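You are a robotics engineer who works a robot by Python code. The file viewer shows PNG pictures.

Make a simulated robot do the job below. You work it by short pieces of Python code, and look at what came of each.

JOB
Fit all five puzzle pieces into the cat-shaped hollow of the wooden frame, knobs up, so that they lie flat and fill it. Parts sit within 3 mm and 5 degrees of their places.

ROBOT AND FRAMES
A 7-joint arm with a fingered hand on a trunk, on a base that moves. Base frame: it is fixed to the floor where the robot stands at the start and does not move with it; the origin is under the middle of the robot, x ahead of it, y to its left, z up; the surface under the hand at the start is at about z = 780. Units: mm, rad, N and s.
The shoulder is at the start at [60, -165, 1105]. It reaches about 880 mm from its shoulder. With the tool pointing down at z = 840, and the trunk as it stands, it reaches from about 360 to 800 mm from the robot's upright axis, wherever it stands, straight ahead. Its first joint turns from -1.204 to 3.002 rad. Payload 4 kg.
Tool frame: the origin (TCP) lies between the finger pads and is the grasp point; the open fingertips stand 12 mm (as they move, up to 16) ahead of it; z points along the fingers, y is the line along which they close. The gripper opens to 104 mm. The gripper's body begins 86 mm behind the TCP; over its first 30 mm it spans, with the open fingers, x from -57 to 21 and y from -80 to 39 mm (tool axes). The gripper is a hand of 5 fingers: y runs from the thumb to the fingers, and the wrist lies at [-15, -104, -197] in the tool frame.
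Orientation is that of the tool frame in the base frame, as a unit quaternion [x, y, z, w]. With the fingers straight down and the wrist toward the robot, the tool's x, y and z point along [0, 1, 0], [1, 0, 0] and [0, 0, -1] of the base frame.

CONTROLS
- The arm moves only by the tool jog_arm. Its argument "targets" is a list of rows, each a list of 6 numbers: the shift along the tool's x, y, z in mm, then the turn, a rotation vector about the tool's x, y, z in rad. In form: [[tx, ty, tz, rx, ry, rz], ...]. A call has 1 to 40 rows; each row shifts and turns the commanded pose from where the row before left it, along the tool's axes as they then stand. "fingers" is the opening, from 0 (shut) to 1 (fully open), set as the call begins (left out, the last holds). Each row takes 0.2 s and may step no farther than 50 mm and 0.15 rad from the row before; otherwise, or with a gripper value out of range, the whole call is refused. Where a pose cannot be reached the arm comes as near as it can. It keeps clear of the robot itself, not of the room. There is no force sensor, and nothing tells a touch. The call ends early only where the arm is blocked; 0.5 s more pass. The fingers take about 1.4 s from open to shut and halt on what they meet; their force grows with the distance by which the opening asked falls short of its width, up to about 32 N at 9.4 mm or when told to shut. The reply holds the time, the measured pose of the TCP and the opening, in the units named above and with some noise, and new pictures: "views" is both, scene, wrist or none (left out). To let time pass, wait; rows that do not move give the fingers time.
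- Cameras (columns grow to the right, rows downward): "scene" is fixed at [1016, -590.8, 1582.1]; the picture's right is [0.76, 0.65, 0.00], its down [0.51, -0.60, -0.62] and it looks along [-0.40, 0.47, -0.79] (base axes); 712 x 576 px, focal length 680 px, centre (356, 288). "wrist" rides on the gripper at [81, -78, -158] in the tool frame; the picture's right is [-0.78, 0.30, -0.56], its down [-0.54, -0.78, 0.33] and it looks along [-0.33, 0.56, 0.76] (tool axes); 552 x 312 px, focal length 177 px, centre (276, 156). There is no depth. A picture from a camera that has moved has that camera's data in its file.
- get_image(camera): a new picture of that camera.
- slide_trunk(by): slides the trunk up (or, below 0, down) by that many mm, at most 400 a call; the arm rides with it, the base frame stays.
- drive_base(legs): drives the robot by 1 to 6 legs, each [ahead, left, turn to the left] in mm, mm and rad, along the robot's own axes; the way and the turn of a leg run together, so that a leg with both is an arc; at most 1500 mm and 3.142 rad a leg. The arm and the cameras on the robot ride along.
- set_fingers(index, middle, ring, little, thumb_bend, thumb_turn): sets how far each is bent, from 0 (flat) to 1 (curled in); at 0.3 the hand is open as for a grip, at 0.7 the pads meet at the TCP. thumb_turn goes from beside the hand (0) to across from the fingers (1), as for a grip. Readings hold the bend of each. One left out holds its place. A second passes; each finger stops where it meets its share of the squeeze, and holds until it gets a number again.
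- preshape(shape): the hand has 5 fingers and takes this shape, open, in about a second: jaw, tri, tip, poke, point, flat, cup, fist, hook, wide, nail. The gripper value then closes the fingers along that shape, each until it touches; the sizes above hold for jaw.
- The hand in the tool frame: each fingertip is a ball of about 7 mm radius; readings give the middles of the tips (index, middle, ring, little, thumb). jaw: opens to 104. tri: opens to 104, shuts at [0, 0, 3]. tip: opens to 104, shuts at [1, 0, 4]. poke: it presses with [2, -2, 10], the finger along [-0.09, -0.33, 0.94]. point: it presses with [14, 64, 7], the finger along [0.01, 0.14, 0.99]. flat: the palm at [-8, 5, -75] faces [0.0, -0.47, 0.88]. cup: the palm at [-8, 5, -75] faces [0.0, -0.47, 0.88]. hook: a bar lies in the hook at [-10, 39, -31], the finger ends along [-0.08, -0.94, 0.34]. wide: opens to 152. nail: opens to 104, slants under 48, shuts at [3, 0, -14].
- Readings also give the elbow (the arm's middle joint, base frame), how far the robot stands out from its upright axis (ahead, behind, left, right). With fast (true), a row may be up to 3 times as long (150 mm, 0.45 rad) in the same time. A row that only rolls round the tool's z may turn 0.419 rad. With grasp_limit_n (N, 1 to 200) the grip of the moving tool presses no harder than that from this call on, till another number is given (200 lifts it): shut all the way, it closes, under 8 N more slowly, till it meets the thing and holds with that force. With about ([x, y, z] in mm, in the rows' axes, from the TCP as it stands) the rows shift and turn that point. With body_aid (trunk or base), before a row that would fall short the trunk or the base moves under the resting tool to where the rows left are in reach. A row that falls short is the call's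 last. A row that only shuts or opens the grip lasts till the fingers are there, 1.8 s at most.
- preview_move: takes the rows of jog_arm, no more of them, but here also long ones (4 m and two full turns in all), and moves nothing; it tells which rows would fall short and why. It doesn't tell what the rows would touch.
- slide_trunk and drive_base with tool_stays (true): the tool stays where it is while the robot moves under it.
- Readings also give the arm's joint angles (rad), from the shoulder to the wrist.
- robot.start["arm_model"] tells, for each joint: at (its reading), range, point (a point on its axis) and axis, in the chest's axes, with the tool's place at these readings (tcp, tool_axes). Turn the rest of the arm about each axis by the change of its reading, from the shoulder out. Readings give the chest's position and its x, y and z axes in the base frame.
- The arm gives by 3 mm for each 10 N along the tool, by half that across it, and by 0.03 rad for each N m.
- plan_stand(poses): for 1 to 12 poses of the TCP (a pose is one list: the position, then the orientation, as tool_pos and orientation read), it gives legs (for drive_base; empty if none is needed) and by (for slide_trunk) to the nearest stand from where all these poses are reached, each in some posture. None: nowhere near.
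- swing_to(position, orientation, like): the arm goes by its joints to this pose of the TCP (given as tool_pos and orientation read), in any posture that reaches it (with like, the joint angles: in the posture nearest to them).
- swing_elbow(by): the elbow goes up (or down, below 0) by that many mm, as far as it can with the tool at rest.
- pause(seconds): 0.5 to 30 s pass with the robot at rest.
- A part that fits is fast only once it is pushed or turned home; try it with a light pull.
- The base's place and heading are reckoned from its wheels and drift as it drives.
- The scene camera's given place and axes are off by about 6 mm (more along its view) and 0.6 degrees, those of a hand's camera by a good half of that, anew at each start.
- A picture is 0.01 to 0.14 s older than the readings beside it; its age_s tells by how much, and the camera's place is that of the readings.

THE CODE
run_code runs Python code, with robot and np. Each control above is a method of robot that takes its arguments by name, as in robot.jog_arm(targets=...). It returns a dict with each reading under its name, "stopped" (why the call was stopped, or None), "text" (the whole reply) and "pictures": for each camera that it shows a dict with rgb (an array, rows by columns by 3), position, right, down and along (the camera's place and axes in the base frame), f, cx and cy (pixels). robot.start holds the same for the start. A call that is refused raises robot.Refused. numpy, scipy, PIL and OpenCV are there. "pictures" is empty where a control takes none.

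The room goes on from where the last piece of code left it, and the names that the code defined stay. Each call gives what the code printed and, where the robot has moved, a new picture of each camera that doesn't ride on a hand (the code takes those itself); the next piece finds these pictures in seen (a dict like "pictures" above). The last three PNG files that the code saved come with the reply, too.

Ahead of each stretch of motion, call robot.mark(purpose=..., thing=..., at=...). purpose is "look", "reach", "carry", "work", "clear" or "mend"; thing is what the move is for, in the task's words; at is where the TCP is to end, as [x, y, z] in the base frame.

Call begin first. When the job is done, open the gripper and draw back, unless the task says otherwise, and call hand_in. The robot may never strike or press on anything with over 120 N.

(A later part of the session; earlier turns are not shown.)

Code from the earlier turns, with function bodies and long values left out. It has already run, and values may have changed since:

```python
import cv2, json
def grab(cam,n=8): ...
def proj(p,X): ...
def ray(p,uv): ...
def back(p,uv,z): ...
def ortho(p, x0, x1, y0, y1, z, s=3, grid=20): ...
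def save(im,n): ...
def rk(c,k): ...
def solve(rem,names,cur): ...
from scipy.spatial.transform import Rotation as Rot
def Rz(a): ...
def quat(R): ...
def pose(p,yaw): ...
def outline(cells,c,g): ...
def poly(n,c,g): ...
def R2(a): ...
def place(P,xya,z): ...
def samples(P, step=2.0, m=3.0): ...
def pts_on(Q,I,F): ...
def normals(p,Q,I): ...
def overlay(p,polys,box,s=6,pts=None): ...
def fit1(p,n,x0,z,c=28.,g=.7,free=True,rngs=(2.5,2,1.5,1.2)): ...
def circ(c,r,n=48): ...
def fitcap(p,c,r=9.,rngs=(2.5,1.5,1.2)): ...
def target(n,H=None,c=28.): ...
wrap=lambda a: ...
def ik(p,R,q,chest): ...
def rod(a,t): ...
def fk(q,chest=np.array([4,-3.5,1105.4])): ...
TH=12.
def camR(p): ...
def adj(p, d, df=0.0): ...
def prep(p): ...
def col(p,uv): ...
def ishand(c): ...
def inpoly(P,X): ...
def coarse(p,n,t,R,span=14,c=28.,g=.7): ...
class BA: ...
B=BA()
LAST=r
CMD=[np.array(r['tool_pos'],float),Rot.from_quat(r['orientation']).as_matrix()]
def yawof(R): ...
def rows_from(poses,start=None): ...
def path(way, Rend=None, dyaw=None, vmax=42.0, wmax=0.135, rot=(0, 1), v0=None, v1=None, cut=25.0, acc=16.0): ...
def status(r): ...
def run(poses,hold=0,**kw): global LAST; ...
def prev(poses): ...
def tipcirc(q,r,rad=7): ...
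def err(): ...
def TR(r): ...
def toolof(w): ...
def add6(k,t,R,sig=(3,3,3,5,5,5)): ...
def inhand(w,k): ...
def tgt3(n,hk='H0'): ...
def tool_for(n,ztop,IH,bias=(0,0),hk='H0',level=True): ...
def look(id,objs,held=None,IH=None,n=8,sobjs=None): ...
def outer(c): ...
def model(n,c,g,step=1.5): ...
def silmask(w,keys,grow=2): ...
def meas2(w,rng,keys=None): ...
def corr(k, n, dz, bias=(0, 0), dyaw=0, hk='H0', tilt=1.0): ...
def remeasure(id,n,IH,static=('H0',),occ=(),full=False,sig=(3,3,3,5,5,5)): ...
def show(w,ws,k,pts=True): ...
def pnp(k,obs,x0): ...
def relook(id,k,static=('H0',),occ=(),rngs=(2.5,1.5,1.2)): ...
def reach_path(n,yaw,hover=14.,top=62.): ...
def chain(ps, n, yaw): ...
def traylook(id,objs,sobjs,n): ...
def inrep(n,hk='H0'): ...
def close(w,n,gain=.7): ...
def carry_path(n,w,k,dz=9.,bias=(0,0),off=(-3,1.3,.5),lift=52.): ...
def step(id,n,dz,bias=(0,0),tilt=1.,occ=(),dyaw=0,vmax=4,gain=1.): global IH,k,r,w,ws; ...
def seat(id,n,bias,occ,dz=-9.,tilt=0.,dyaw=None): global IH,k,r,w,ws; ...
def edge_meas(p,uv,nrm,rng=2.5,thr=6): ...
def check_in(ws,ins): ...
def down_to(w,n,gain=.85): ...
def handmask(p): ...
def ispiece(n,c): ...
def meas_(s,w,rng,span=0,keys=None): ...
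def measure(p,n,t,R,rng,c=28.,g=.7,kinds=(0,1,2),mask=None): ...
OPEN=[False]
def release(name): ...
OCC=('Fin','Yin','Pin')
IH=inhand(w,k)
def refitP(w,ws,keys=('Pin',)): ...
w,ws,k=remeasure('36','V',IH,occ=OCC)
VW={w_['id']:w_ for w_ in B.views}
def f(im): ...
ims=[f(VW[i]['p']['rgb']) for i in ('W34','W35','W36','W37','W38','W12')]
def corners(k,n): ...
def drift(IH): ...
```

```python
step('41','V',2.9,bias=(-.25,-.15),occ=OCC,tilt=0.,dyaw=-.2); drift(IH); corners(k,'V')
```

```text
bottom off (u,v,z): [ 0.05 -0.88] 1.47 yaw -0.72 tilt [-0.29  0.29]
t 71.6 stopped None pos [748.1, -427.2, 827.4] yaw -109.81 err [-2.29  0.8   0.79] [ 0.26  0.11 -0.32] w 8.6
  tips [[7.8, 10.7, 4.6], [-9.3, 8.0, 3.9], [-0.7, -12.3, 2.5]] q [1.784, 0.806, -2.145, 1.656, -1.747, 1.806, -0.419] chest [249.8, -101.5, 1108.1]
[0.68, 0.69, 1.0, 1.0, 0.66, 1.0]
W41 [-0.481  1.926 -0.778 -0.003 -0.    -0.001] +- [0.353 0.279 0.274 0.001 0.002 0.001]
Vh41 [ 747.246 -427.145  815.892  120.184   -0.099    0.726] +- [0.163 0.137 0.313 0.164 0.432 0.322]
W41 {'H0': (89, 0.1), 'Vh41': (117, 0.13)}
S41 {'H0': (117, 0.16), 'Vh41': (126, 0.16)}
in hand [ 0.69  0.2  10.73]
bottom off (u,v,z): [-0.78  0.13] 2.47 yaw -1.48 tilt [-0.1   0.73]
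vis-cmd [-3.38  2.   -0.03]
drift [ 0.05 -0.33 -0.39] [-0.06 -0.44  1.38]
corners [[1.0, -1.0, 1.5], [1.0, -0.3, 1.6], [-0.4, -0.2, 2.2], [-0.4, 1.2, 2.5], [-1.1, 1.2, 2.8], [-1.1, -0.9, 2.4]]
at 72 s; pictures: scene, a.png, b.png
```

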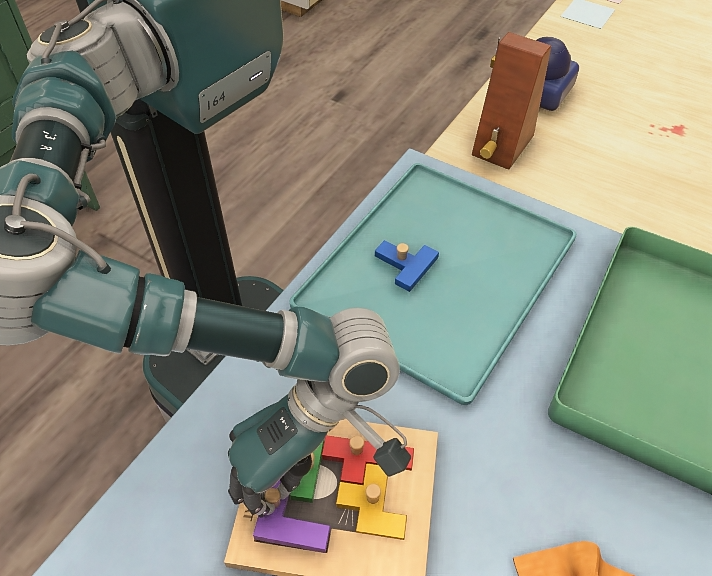

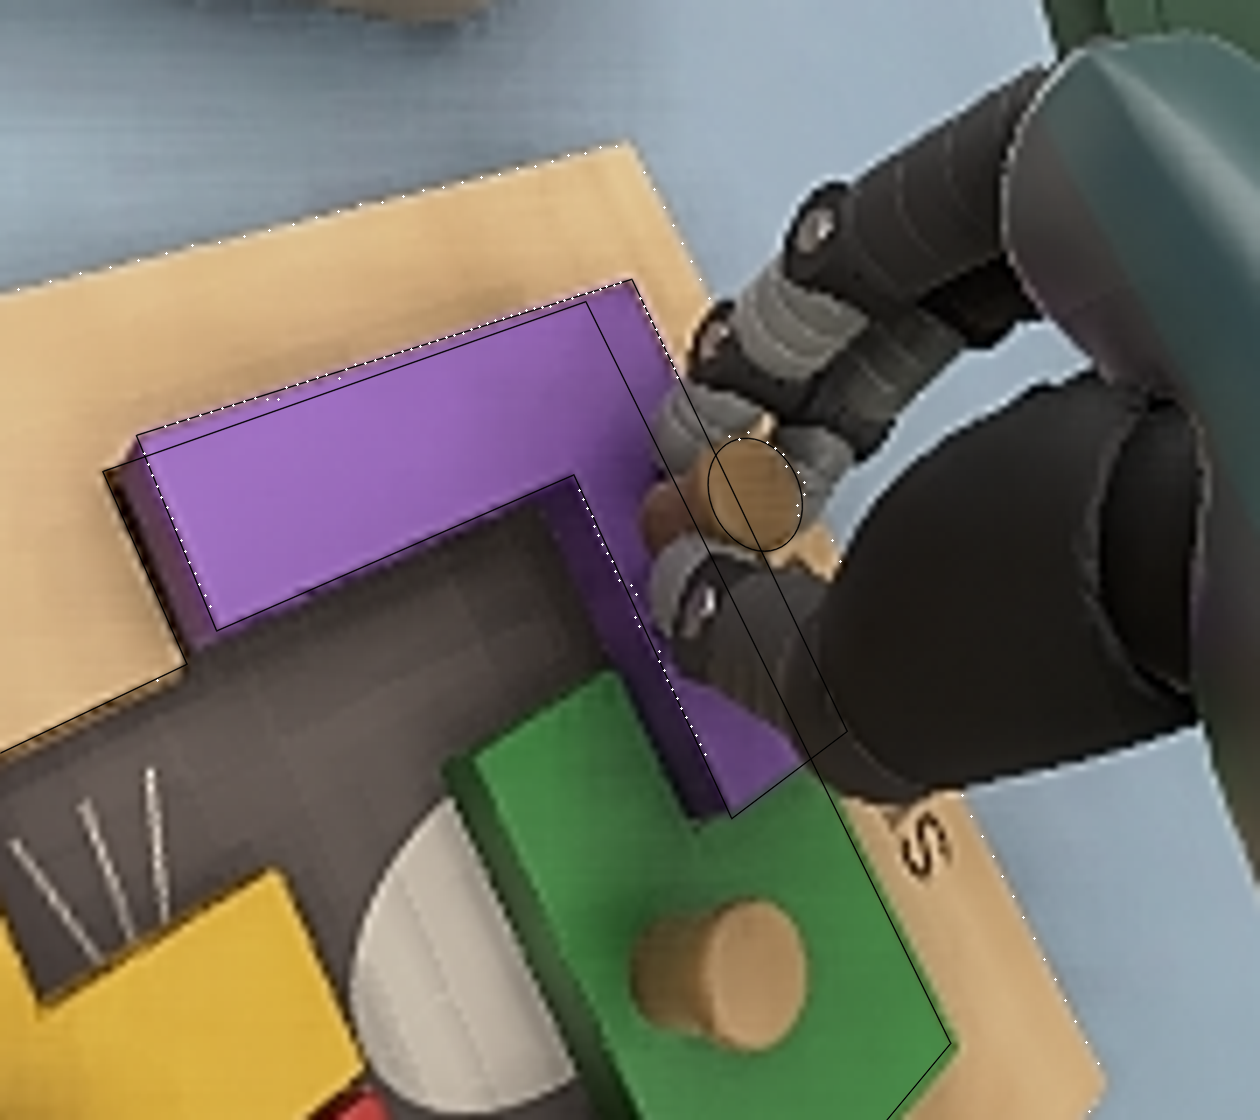

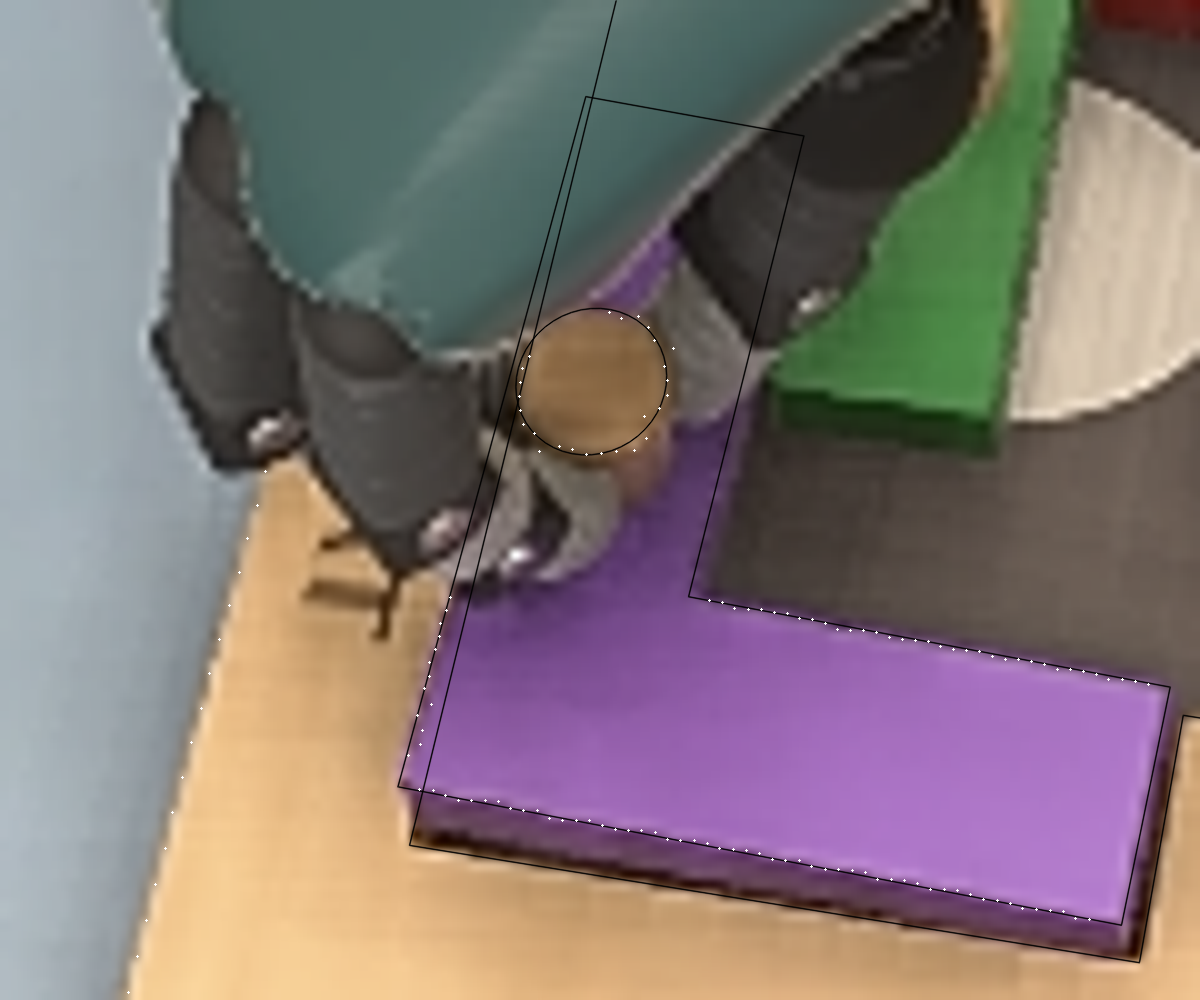

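```python
step('42','V',2.9,bias=(-.6,.15),occ=OCC,tilt=.8,dyaw=.35); drift(IH); corners(k,'V')
```

```text
bottom off (u,v,z): [-0.78  0.13] 2.47 yaw -1.48 tilt [-0.1   0.73]
t 72.2 stopped None pos [748.4, -427.1, 827.8] yaw -108.08 err [-1.9   0.99  0.73] [ 0.21  0.18 -0.37] w 8.6
  tips [[7.8, 10.7, 4.6], [-9.3, 8.0, 3.9], [-0.7, -12.3, 2.5]] q [1.789, 0.813, -2.149, 1.677, -1.768, 1.798, -0.429] chest [249.7, -101.6, 1108.1]
[0.68, 0.69, 1.0, 1.0, 0.66, 1.0]
W42 [ 0.551  0.572 -0.638 -0.003  0.002  0.002] +- [0.355 0.283 0.276 0.001 0.002 0.001]
Vh42 [ 747.491 -427.256  816.348  121.746   -0.371    0.204] +- [0.167 0.144 0.315 0.169 0.437 0.323]
W42 {'H0': (86, 0.08), 'Vh42': (115, 0.13)}
S42 {'H0': (119, 0.17), 'Vh42': (130, 0.19)}
in hand [ 0.64  0.36 10.97]
bottom off (u,v,z): [-0.45  0.35] 2.93 yaw 0.09 tilt [-0.37  0.2 ]
vis-cmd [-3.05  2.15  0.19]
drift [-0.06  0.16  0.25] [-0.03  0.07  0.02]
corners [[-0.6, 0.4, 2.6], [-0.6, 0.4, 2.5], [-0.5, 0.4, 2.9], [-0.5, 0.3, 2.7], [-0.4, 0.3, 2.9], [-0.4, 0.4, 3.2]]
at 72 s; pictures: scene, a.png, b.png
```

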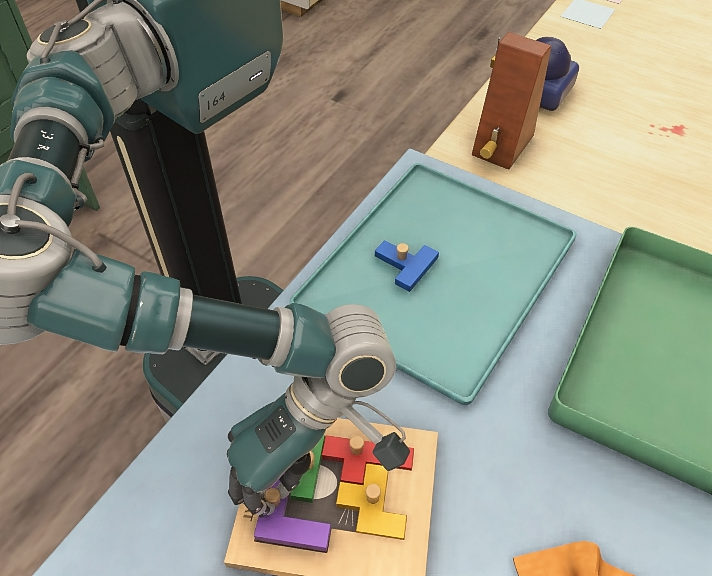

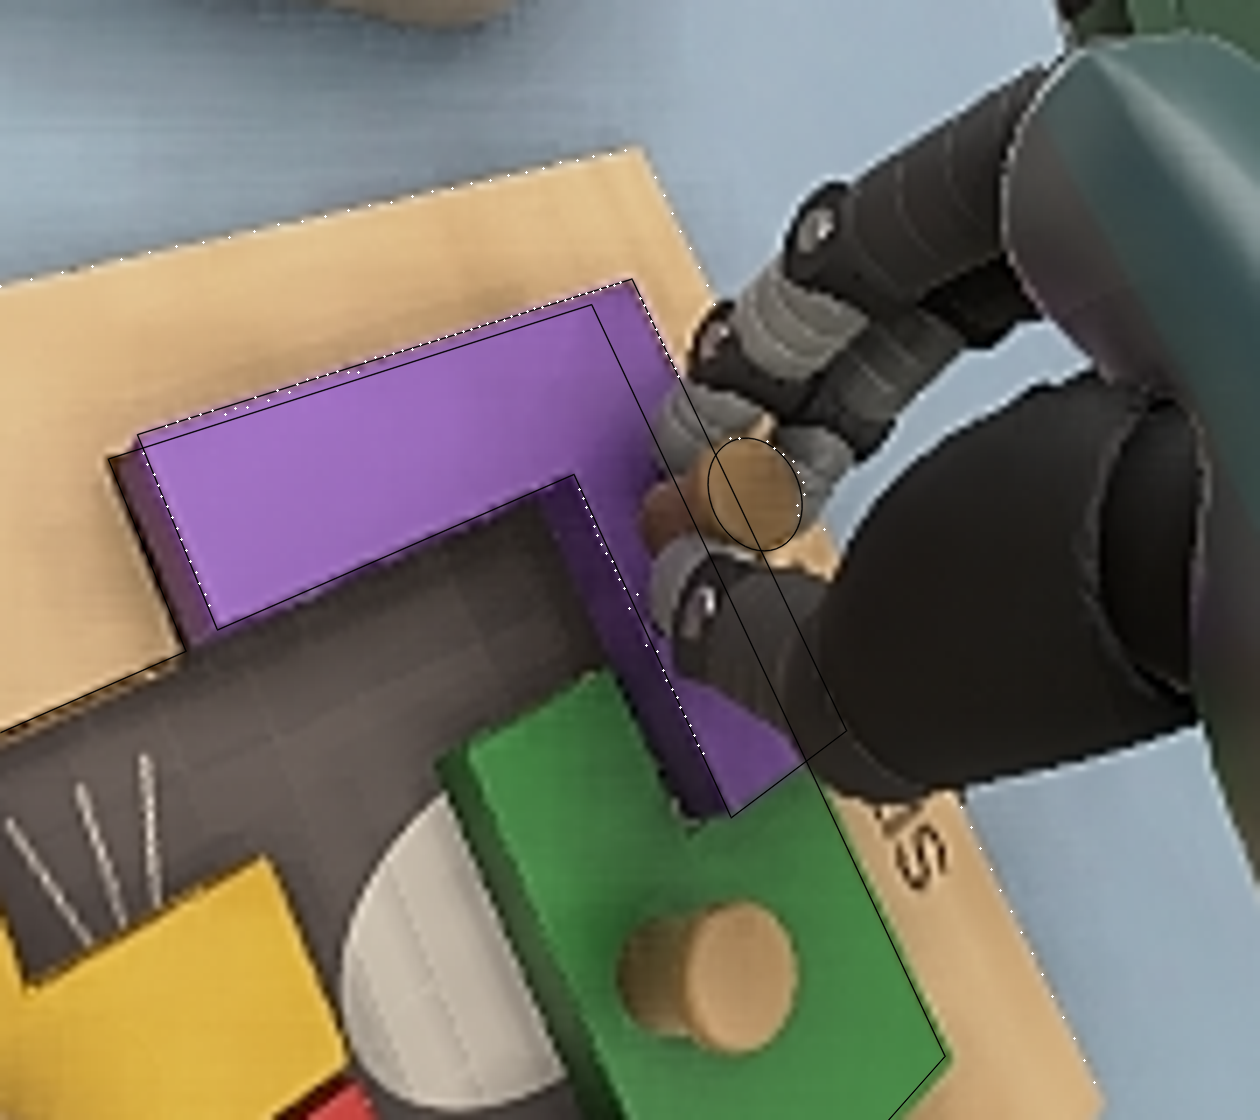

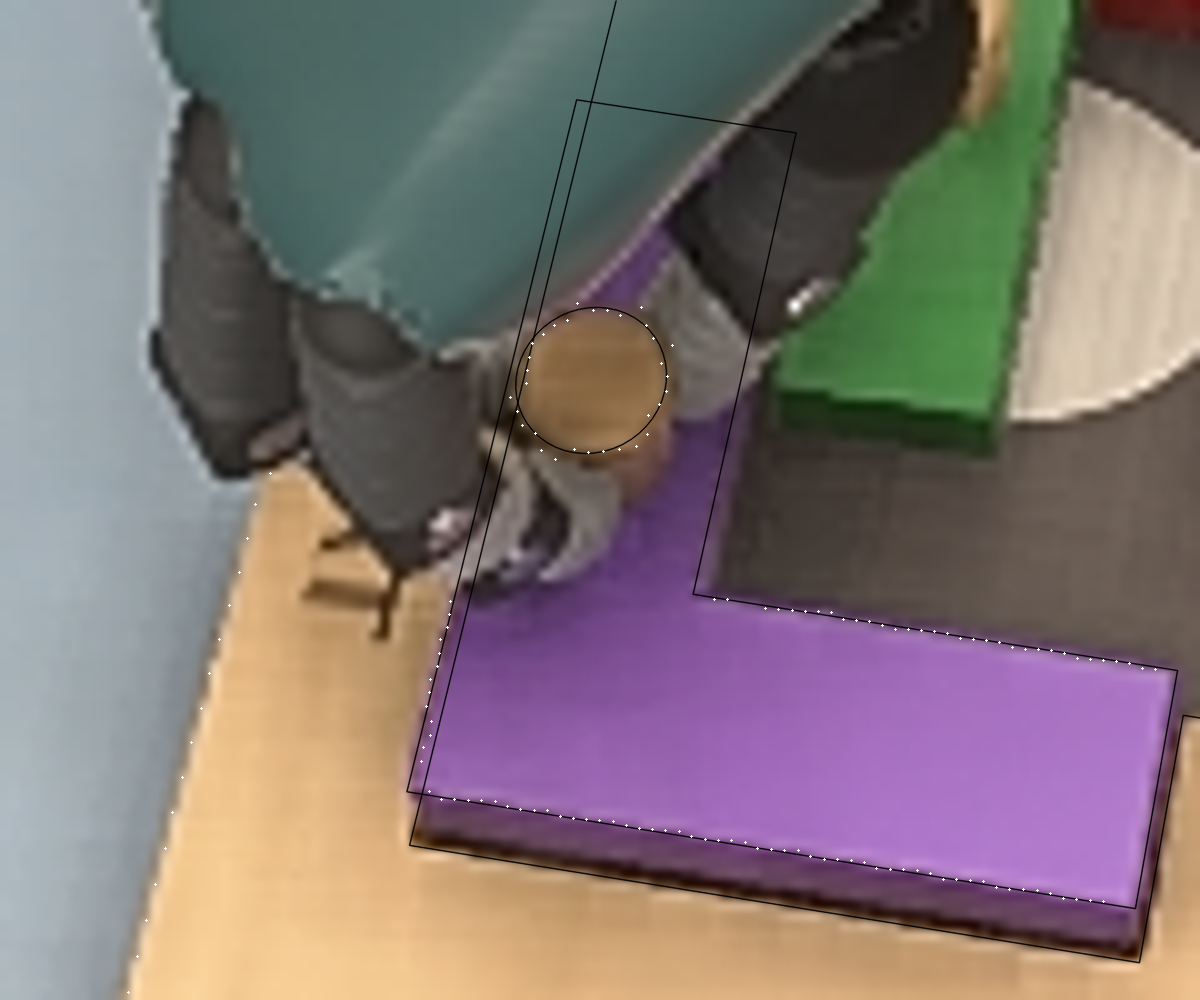

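```python
step('43','V',-3.5,bias=(-.45,.2),occ=OCC,tilt=0.,dyaw=.09,vmax=3); drift(IH); corners(k,'V')
```

```text
bottom off (u,v,z): [-0.45  0.35] 2.93 yaw 0.09 tilt [-0.37  0.2 ]
t 73.0 stopped None pos [747.4, -427.6, 821.0] yaw -107.96 err [-2.77  0.57  0.36] [ 0.11  0.31 -0.27] w 8.6
  tips [[7.8, 10.7, 4.6], [-9.3, 8.0, 3.9], [-0.7, -12.3, 2.5]] q [1.775, 0.812, -2.152, 1.672, -1.775, 1.787, -0.426] chest [249.9, -101.5, 1108.1]
[0.68, 0.69, 1.0, 1.0, 0.66, 1.0]
W43 [-0.317  0.895 -1.184 -0.001 -0.    -0.001] +- [0.353 0.277 0.271 0.001 0.002 0.001]
Vh43 [ 747.088 -427.293  810.31   121.715   -0.168    0.457] +- [0.162 0.142 0.299 0.164 0.422 0.313]
W43 {'H0': (87, 0.08), 'Vh43': (122, 0.14)}
S43 {'H0': (117, 0.17), 'Vh43': (128, 0.17)}
in hand [ 0.77  0.14 10.59]
bottom off (u,v,z): [-0.7  -0.04] -3.11 yaw 0.05 tilt [-0.17  0.46]
vis-cmd [-3.52  2.    0.22]
drift [ 0.13 -0.22 -0.38] [ 0.14 -0.18  0.21]
corners [[-0.8, -0.0, -3.8], [-0.8, -0.0, -3.7], [-0.7, -0.0, -3.2], [-0.7, -0.1, -3.2], [-0.7, -0.1, -2.9], [-0.7, -0.0, -3.1]]
at 73 s; pictures: scene, a.png, b.png
```

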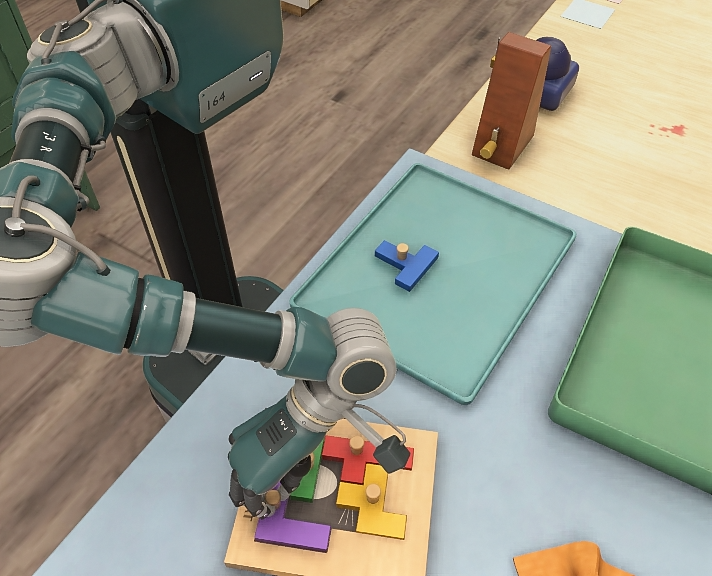

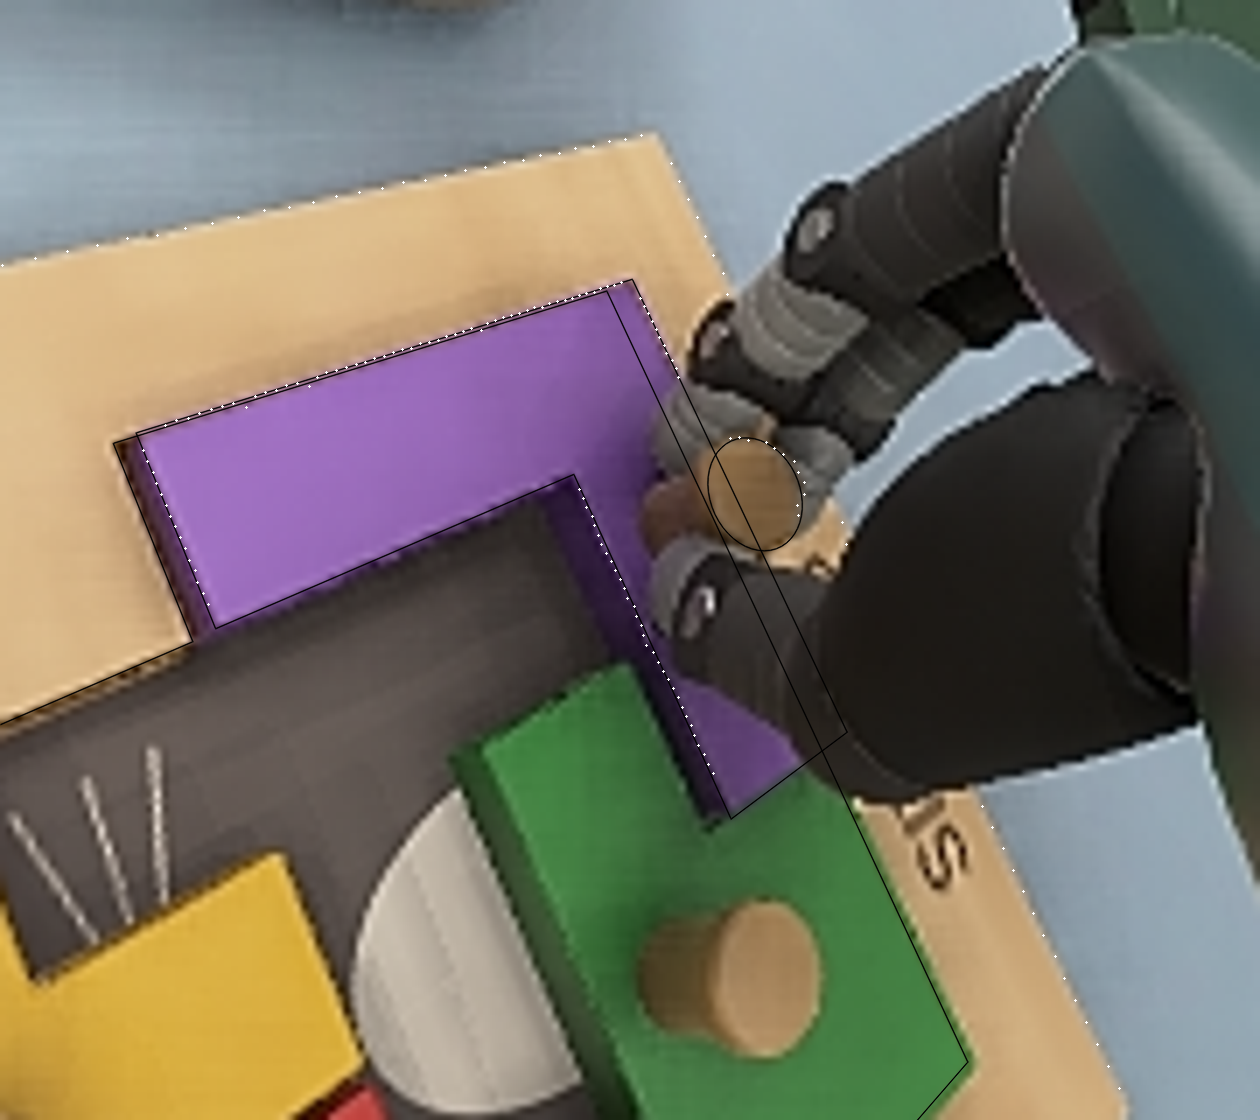

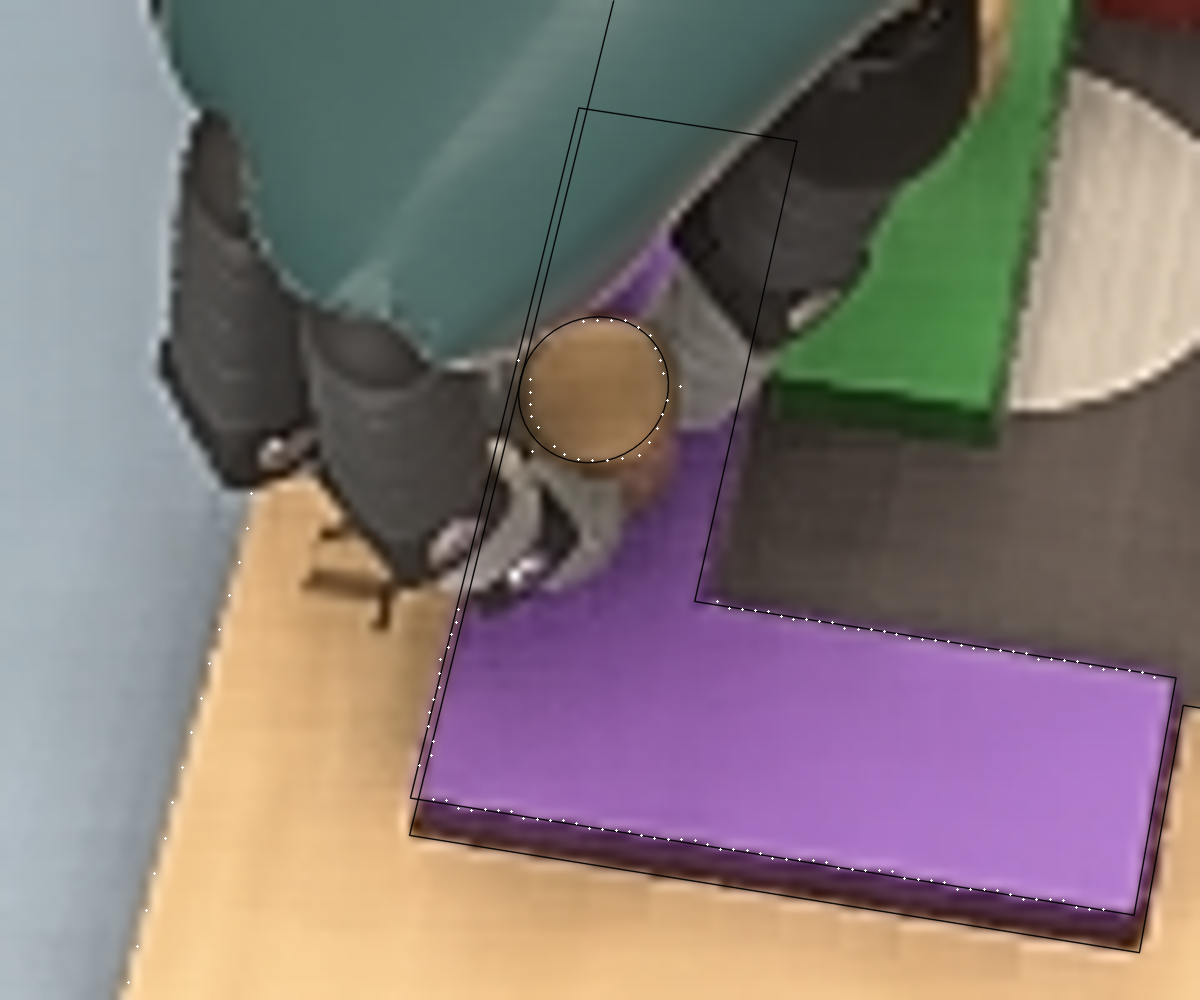

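```python
seat('44','V',(.5,-.2),OCC,dz=-9.6,tilt=0,dyaw=0.); corners(k,'V')
```

```text
bottom off (u,v,z): [-0.7  -0.04] -3.11 yaw 0.05 tilt [-0.17  0.46]
t 73.9 stopped None pos [748.0, -427.1, 816.2] yaw -107.97 err [-2.66  2.17  2.05] [ 0.1   0.2  -0.21] w 6.5
  tips [[9.1, 10.2, 4.6], [-9.3, 8.0, 3.9], [-0.2, -12.3, 3.1]] q [1.763, 0.806, -2.154, 1.663, -1.782, 1.778, -0.424] chest [249.3, -101.2, 1108.2]
[0.68, 0.69, 1.0, 1.0, 0.67, 1.0]
W44 [-0.497  1.27   0.101 -0.002 -0.001 -0.   ] +- [0.365 0.276 0.318 0.001 0.002 0.001]
Vh44 [ 748.546 -427.619  805.084  121.595   -0.077   -0.492] +- [0.16  0.14  0.446 0.162 0.518 0.482]
W44 {'H0': (86, 0.09), 'Vh44': (75, 0.09)}
S44 {'H0': (112, 0.17), 'Vh44': (128, 0.16)}
in hand [ 1.41 -0.22 10.57]
bottom off (u,v,z): [0.43 1.21] -8.34 yaw -0.07 tilt [-0.08 -0.49]
vis-cmd [-3.28  2.64  1.49]
corners [[0.5, 1.2, -7.6], [0.5, 1.2, -7.8], [0.4, 1.2, -8.2], [0.4, 1.3, -8.5], [0.4, 1.3, -8.7], [0.4, 1.2, -8.2]]
at 74 s; pictures: scene, a.png, b.png
```

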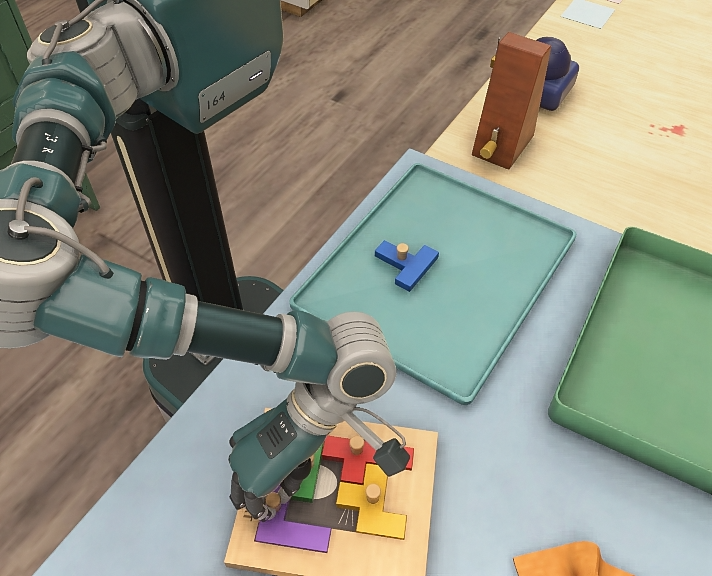

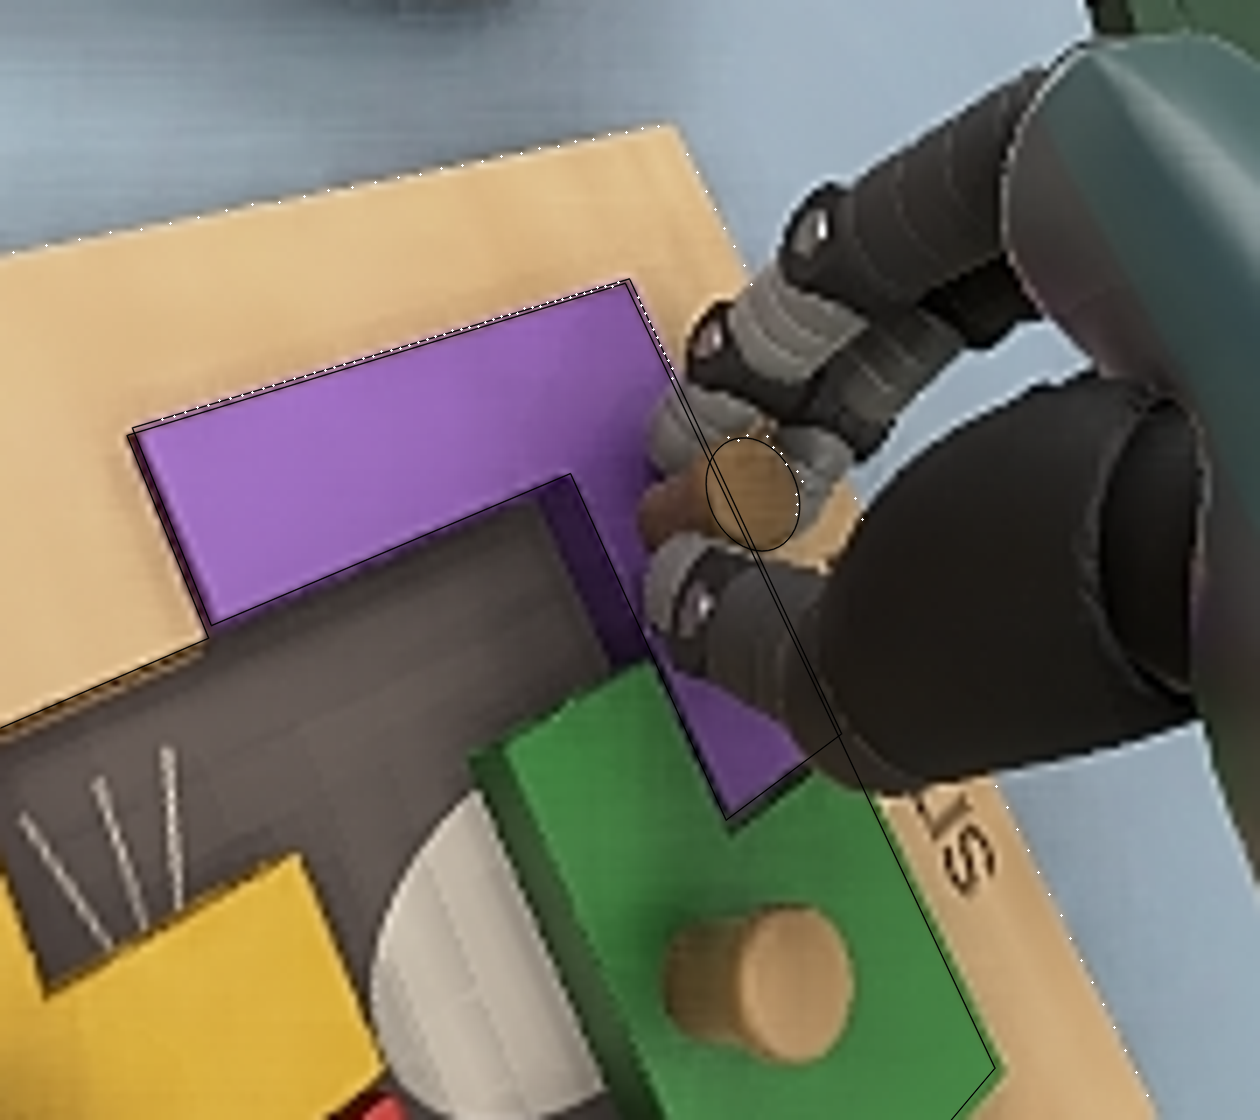

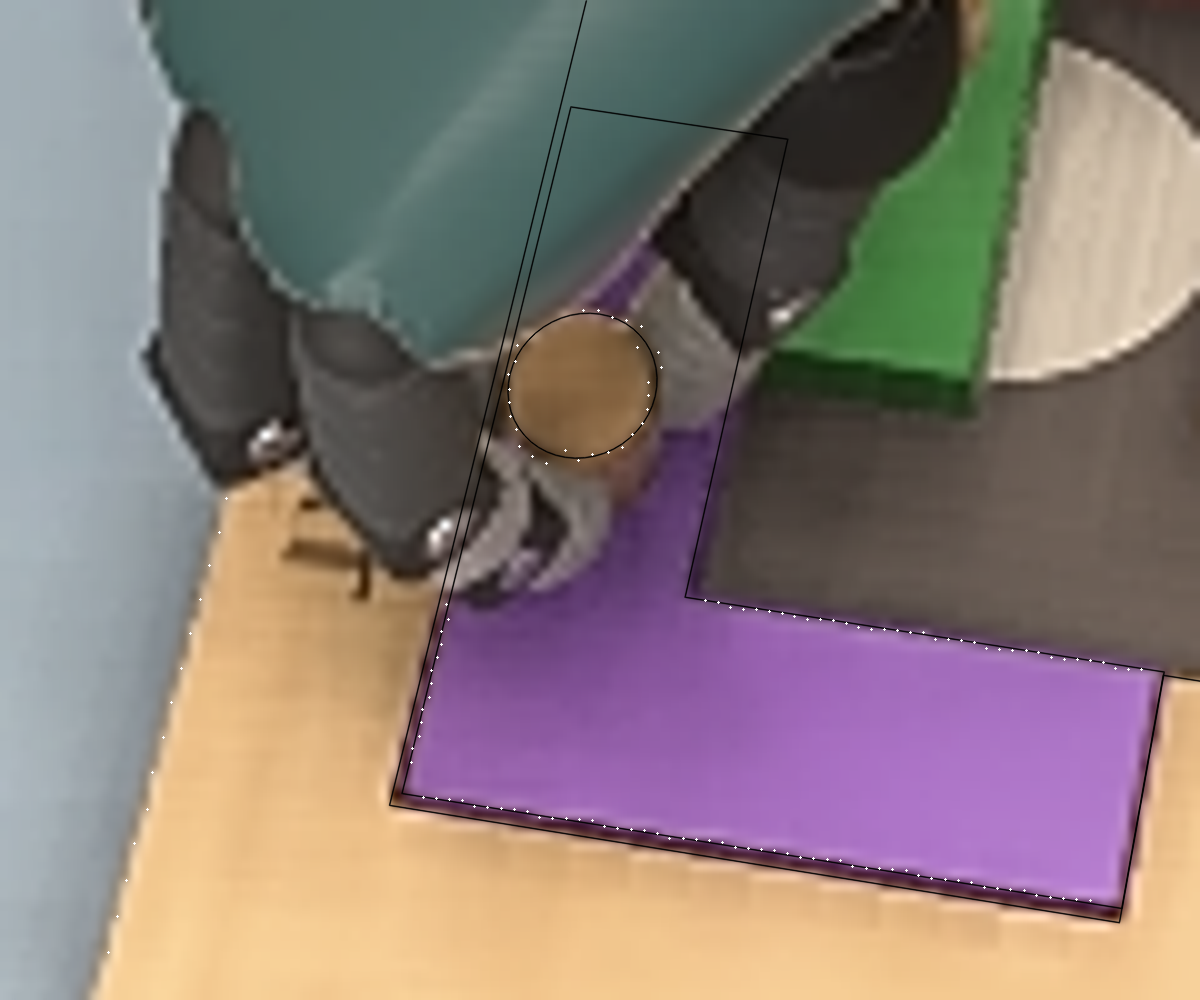

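```python
def tipclear(w):
    t,R=toolof(w)
    for nm,X in (('index',[8.5,24,4]),('middle',[-8.8,24,4]),('thumb',[0,-25.5,2.8]),('thumb shut',[0,-12,2.2])):
        print(nm,((t+R@np.array(X))[2]-7-805.1).round(2),end=' | ')
    print(np.degrees(np.arccos(-R[2,2])).round(1))
VW={w_['id']:w_ for w_ in B.views}
for id in ('W13','W14','W21','W30','W44'): print(id,end=' '); tipclear(VW[id])
```

```text
W13 index 1.11 | middle 1.88 | thumb -1.12 | thumb shut 0.52 | 5.1
W14 index -0.26 | middle 0.51 | thumb -2.39 | thumb shut -0.78 | 5.0
W21 index 2.94 | middle 3.02 | thumb 0.36 | thumb shut 2.0 | 4.4
W30 index 0.98 | middle 1.66 | thumb -0.47 | thumb shut 0.94 | 4.1
W44 index 1.36 | middle 1.36 | thumb -1.17 | thumb shut 0.44 | 4.3
at 74 s; pictures: none, as the robot has not moved
```

```python
robot.mark(purpose='clear',thing='purple puzzle piece',at=[float(v) for v in np.array(LAST['tool_pos'])+[0,0,1]])
r=run([(CMD[0]+[0,0,1.4],CMD[1])],hold=4,fingers=.18)
OPEN[0]=True
w,ws,k=relook('45',k,occ=OCC); corr(k,'V',0); show(w,ws,k); tipclear(w)
ps,des=reach_path('T',-38); print(len(ps)); chain(ps,'T',-38)
print([ (round(p[0]),round(p[1]),round(p[2]),round(yawof(R))) for p,R in ps])
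```

```text
t 75.4 stopped None pos [748.5, -427.2, 816.4] yaw -107.97 err [-2.16  2.07  0.85] [ 0.1   0.2  -0.21] w 18.0
  tips [[8.6, 16.0, 3.8], [-8.5, 16.2, 4.1], [-0.2, -16.4, 2.9]] q [1.765, 0.808, -2.154, 1.663, -1.78, 1.778, -0.424] chest [249.9, -101.5, 1108.1]
W45 [-0.499  1.198  0.06  -0.002 -0.001  0.   ] +- [0.368 0.277 0.321 0.001 0.002 0.001]
Vh45 [ 748.588 -427.664  805.424  121.637    0.244   -0.212] +- [0.166 0.139 0.392 0.163 0.47  0.427]
W45 {'H0': (84, 0.07), 'Vh45': (72, 0.08)}
S45 {'H0': (111, 0.17), 'Vh45': (127, 0.17)}
in hand [ 1.01 -0.21 10.4 ] vis-cmd [-2.85  2.46  0.25]
bottom off (u,v,z): [0.41 1.21] -8.0 yaw -0.02 tilt [ 0.24 -0.21]
index 1.51 | middle 1.52 | thumb -0.99 | thumb shut 0.62 | 4.3
14
place yaw -101.50832762948312
21 every row is in reach
fingertips at the last pose, as now bent (base frame): [[784.0, -392.0, 813.0], [768.0, -388.0, 813.0], [756.0, -362.0, 876.0], [744.0, -359.0, 882.0], [782.0, -357.0, 814.0]]
[(751, -429, 834, -108), (749, -423, 867, -107), (737, -387, 878, -101), (725, -347, 878, -95), (712, -308, 878, -87), (700, -270, 878, -80), (689, -233, 878, -72), (677, -195, 878, -65), (665, -157, 878, -57), (652, -117, 878, -50), (640, -78, 878, -43), (628, -40, 872, -39), (624, -29, 845, -38), (624, -29, 830, -38)]
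at 75 s; pictures: scene, a.png, b.png
```

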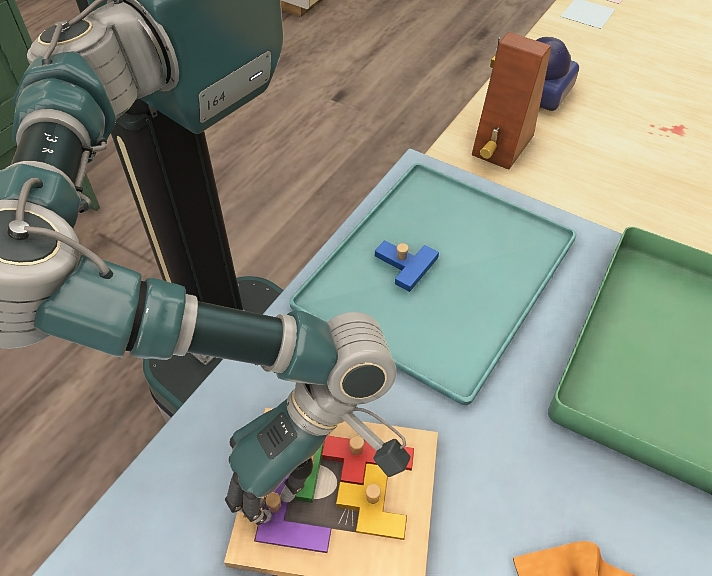

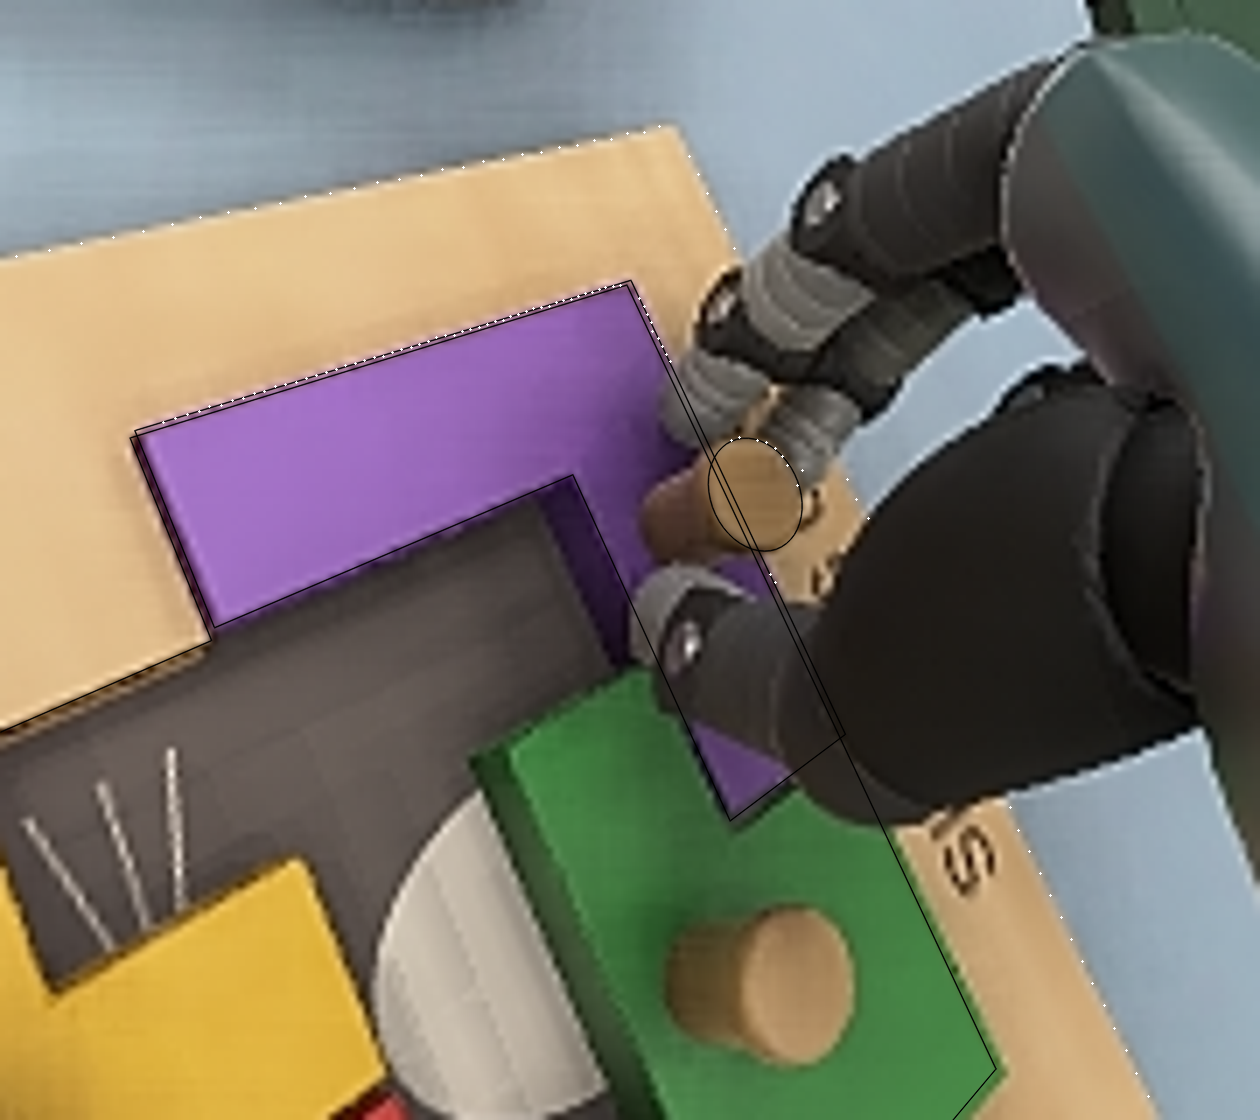

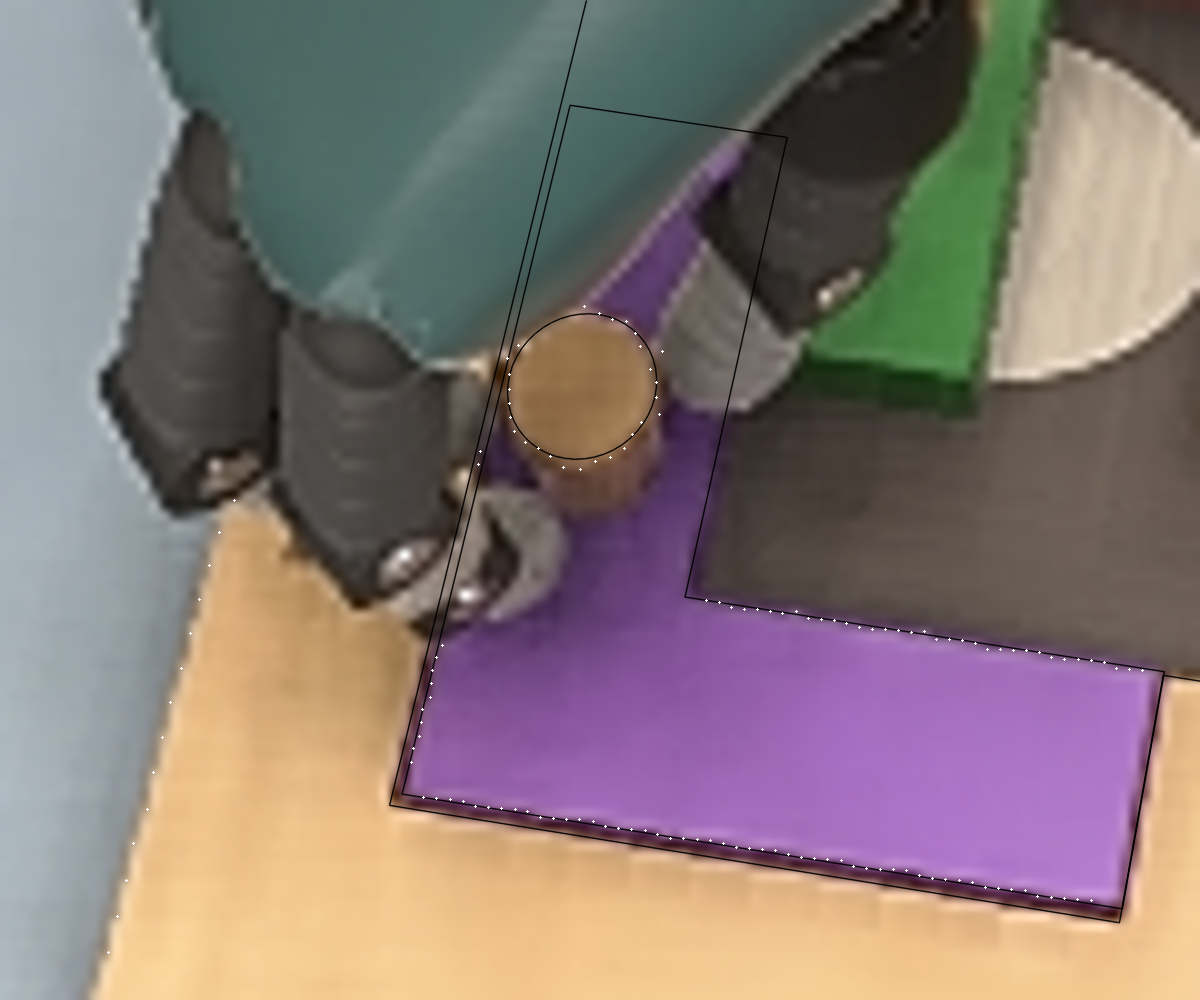

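```python
pre=[(CMD[0]+[0,0,z],CMD[1].copy()) for z in (1.5,3.5,8.)]
sv=CMD[0].copy(); CMD[0]=pre[-1][0]; OFF=np.array([-1.8,.8,1.2]); ps,des=reach_path('T',-38); CMD[0]=sv
robot.mark(purpose='reach',thing='blue puzzle piece',at=[float(v) for v in des+OFF-[0,0,14]])
r=run(pre+ps,fingers=.33)
w,ws=traylook('46',['T0'],['H0'],'T')
B.add('Vin',tgt3('V'),[3,3,5])
check_in(ws,'FYPV')
save(B.draw(w,(130,100,370,280),5),'a.png')
```

```text
t 79.3 stopped None pos [622.7, -28.1, 831.0] yaw -37.90 err [-1.49  0.75  1.97] [ 0.15 -0.05  0.1 ] w 33.4
  tips [[9.2, 24.0, 3.4], [-8.3, 24.2, 3.0], [0.2, -24.3, 2.6]] q [1.796, -0.023, -1.979, 2.066, -1.826, 1.695, -0.394] chest [250.9, -99.3, 1104.7]
W46 [ 0.337  0.779  0.242 -0.001  0.001 -0.001] +- [0.35  0.352 0.413 0.002 0.002 0.002]
W46 {'T0': (172, 0.18)}
knob in tool [-0.5   0.4  27.01] vis-cmd [-1.41  1.26  1.21]
Fin [ 827.985 -345.717  -58.411] +- [0.079 0.077 0.141]
Yin [ 774.927 -311.742   31.658] +- [0.098 0.094 0.13 ]
Pin [ 742.034 -364.701  121.625] +- [0.123 0.106 0.261]
Vin [ 748.473 -427.466  121.694] +- [0.103 0.102 0.147]
S46 {'H0': (176, 0.13), 'Fin': (223, 0.19), 'Yin': (201, 0.16), 'Pin': (142, 0.19), 'Vin': (175, 0.16)}
F off (u,v) [0.24 0.17] yaw -0.07
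Y off (u,v) [-0.74  0.73] yaw -0.0
P off (u,v) [-0.82  0.72] yaw -0.04
V off (u,v) [0.2  1.15] yaw 0.03
frame moved [ 0.    0.09 -0.  ]
at 79 s; pictures: scene, b.png, c.png, a.png
```

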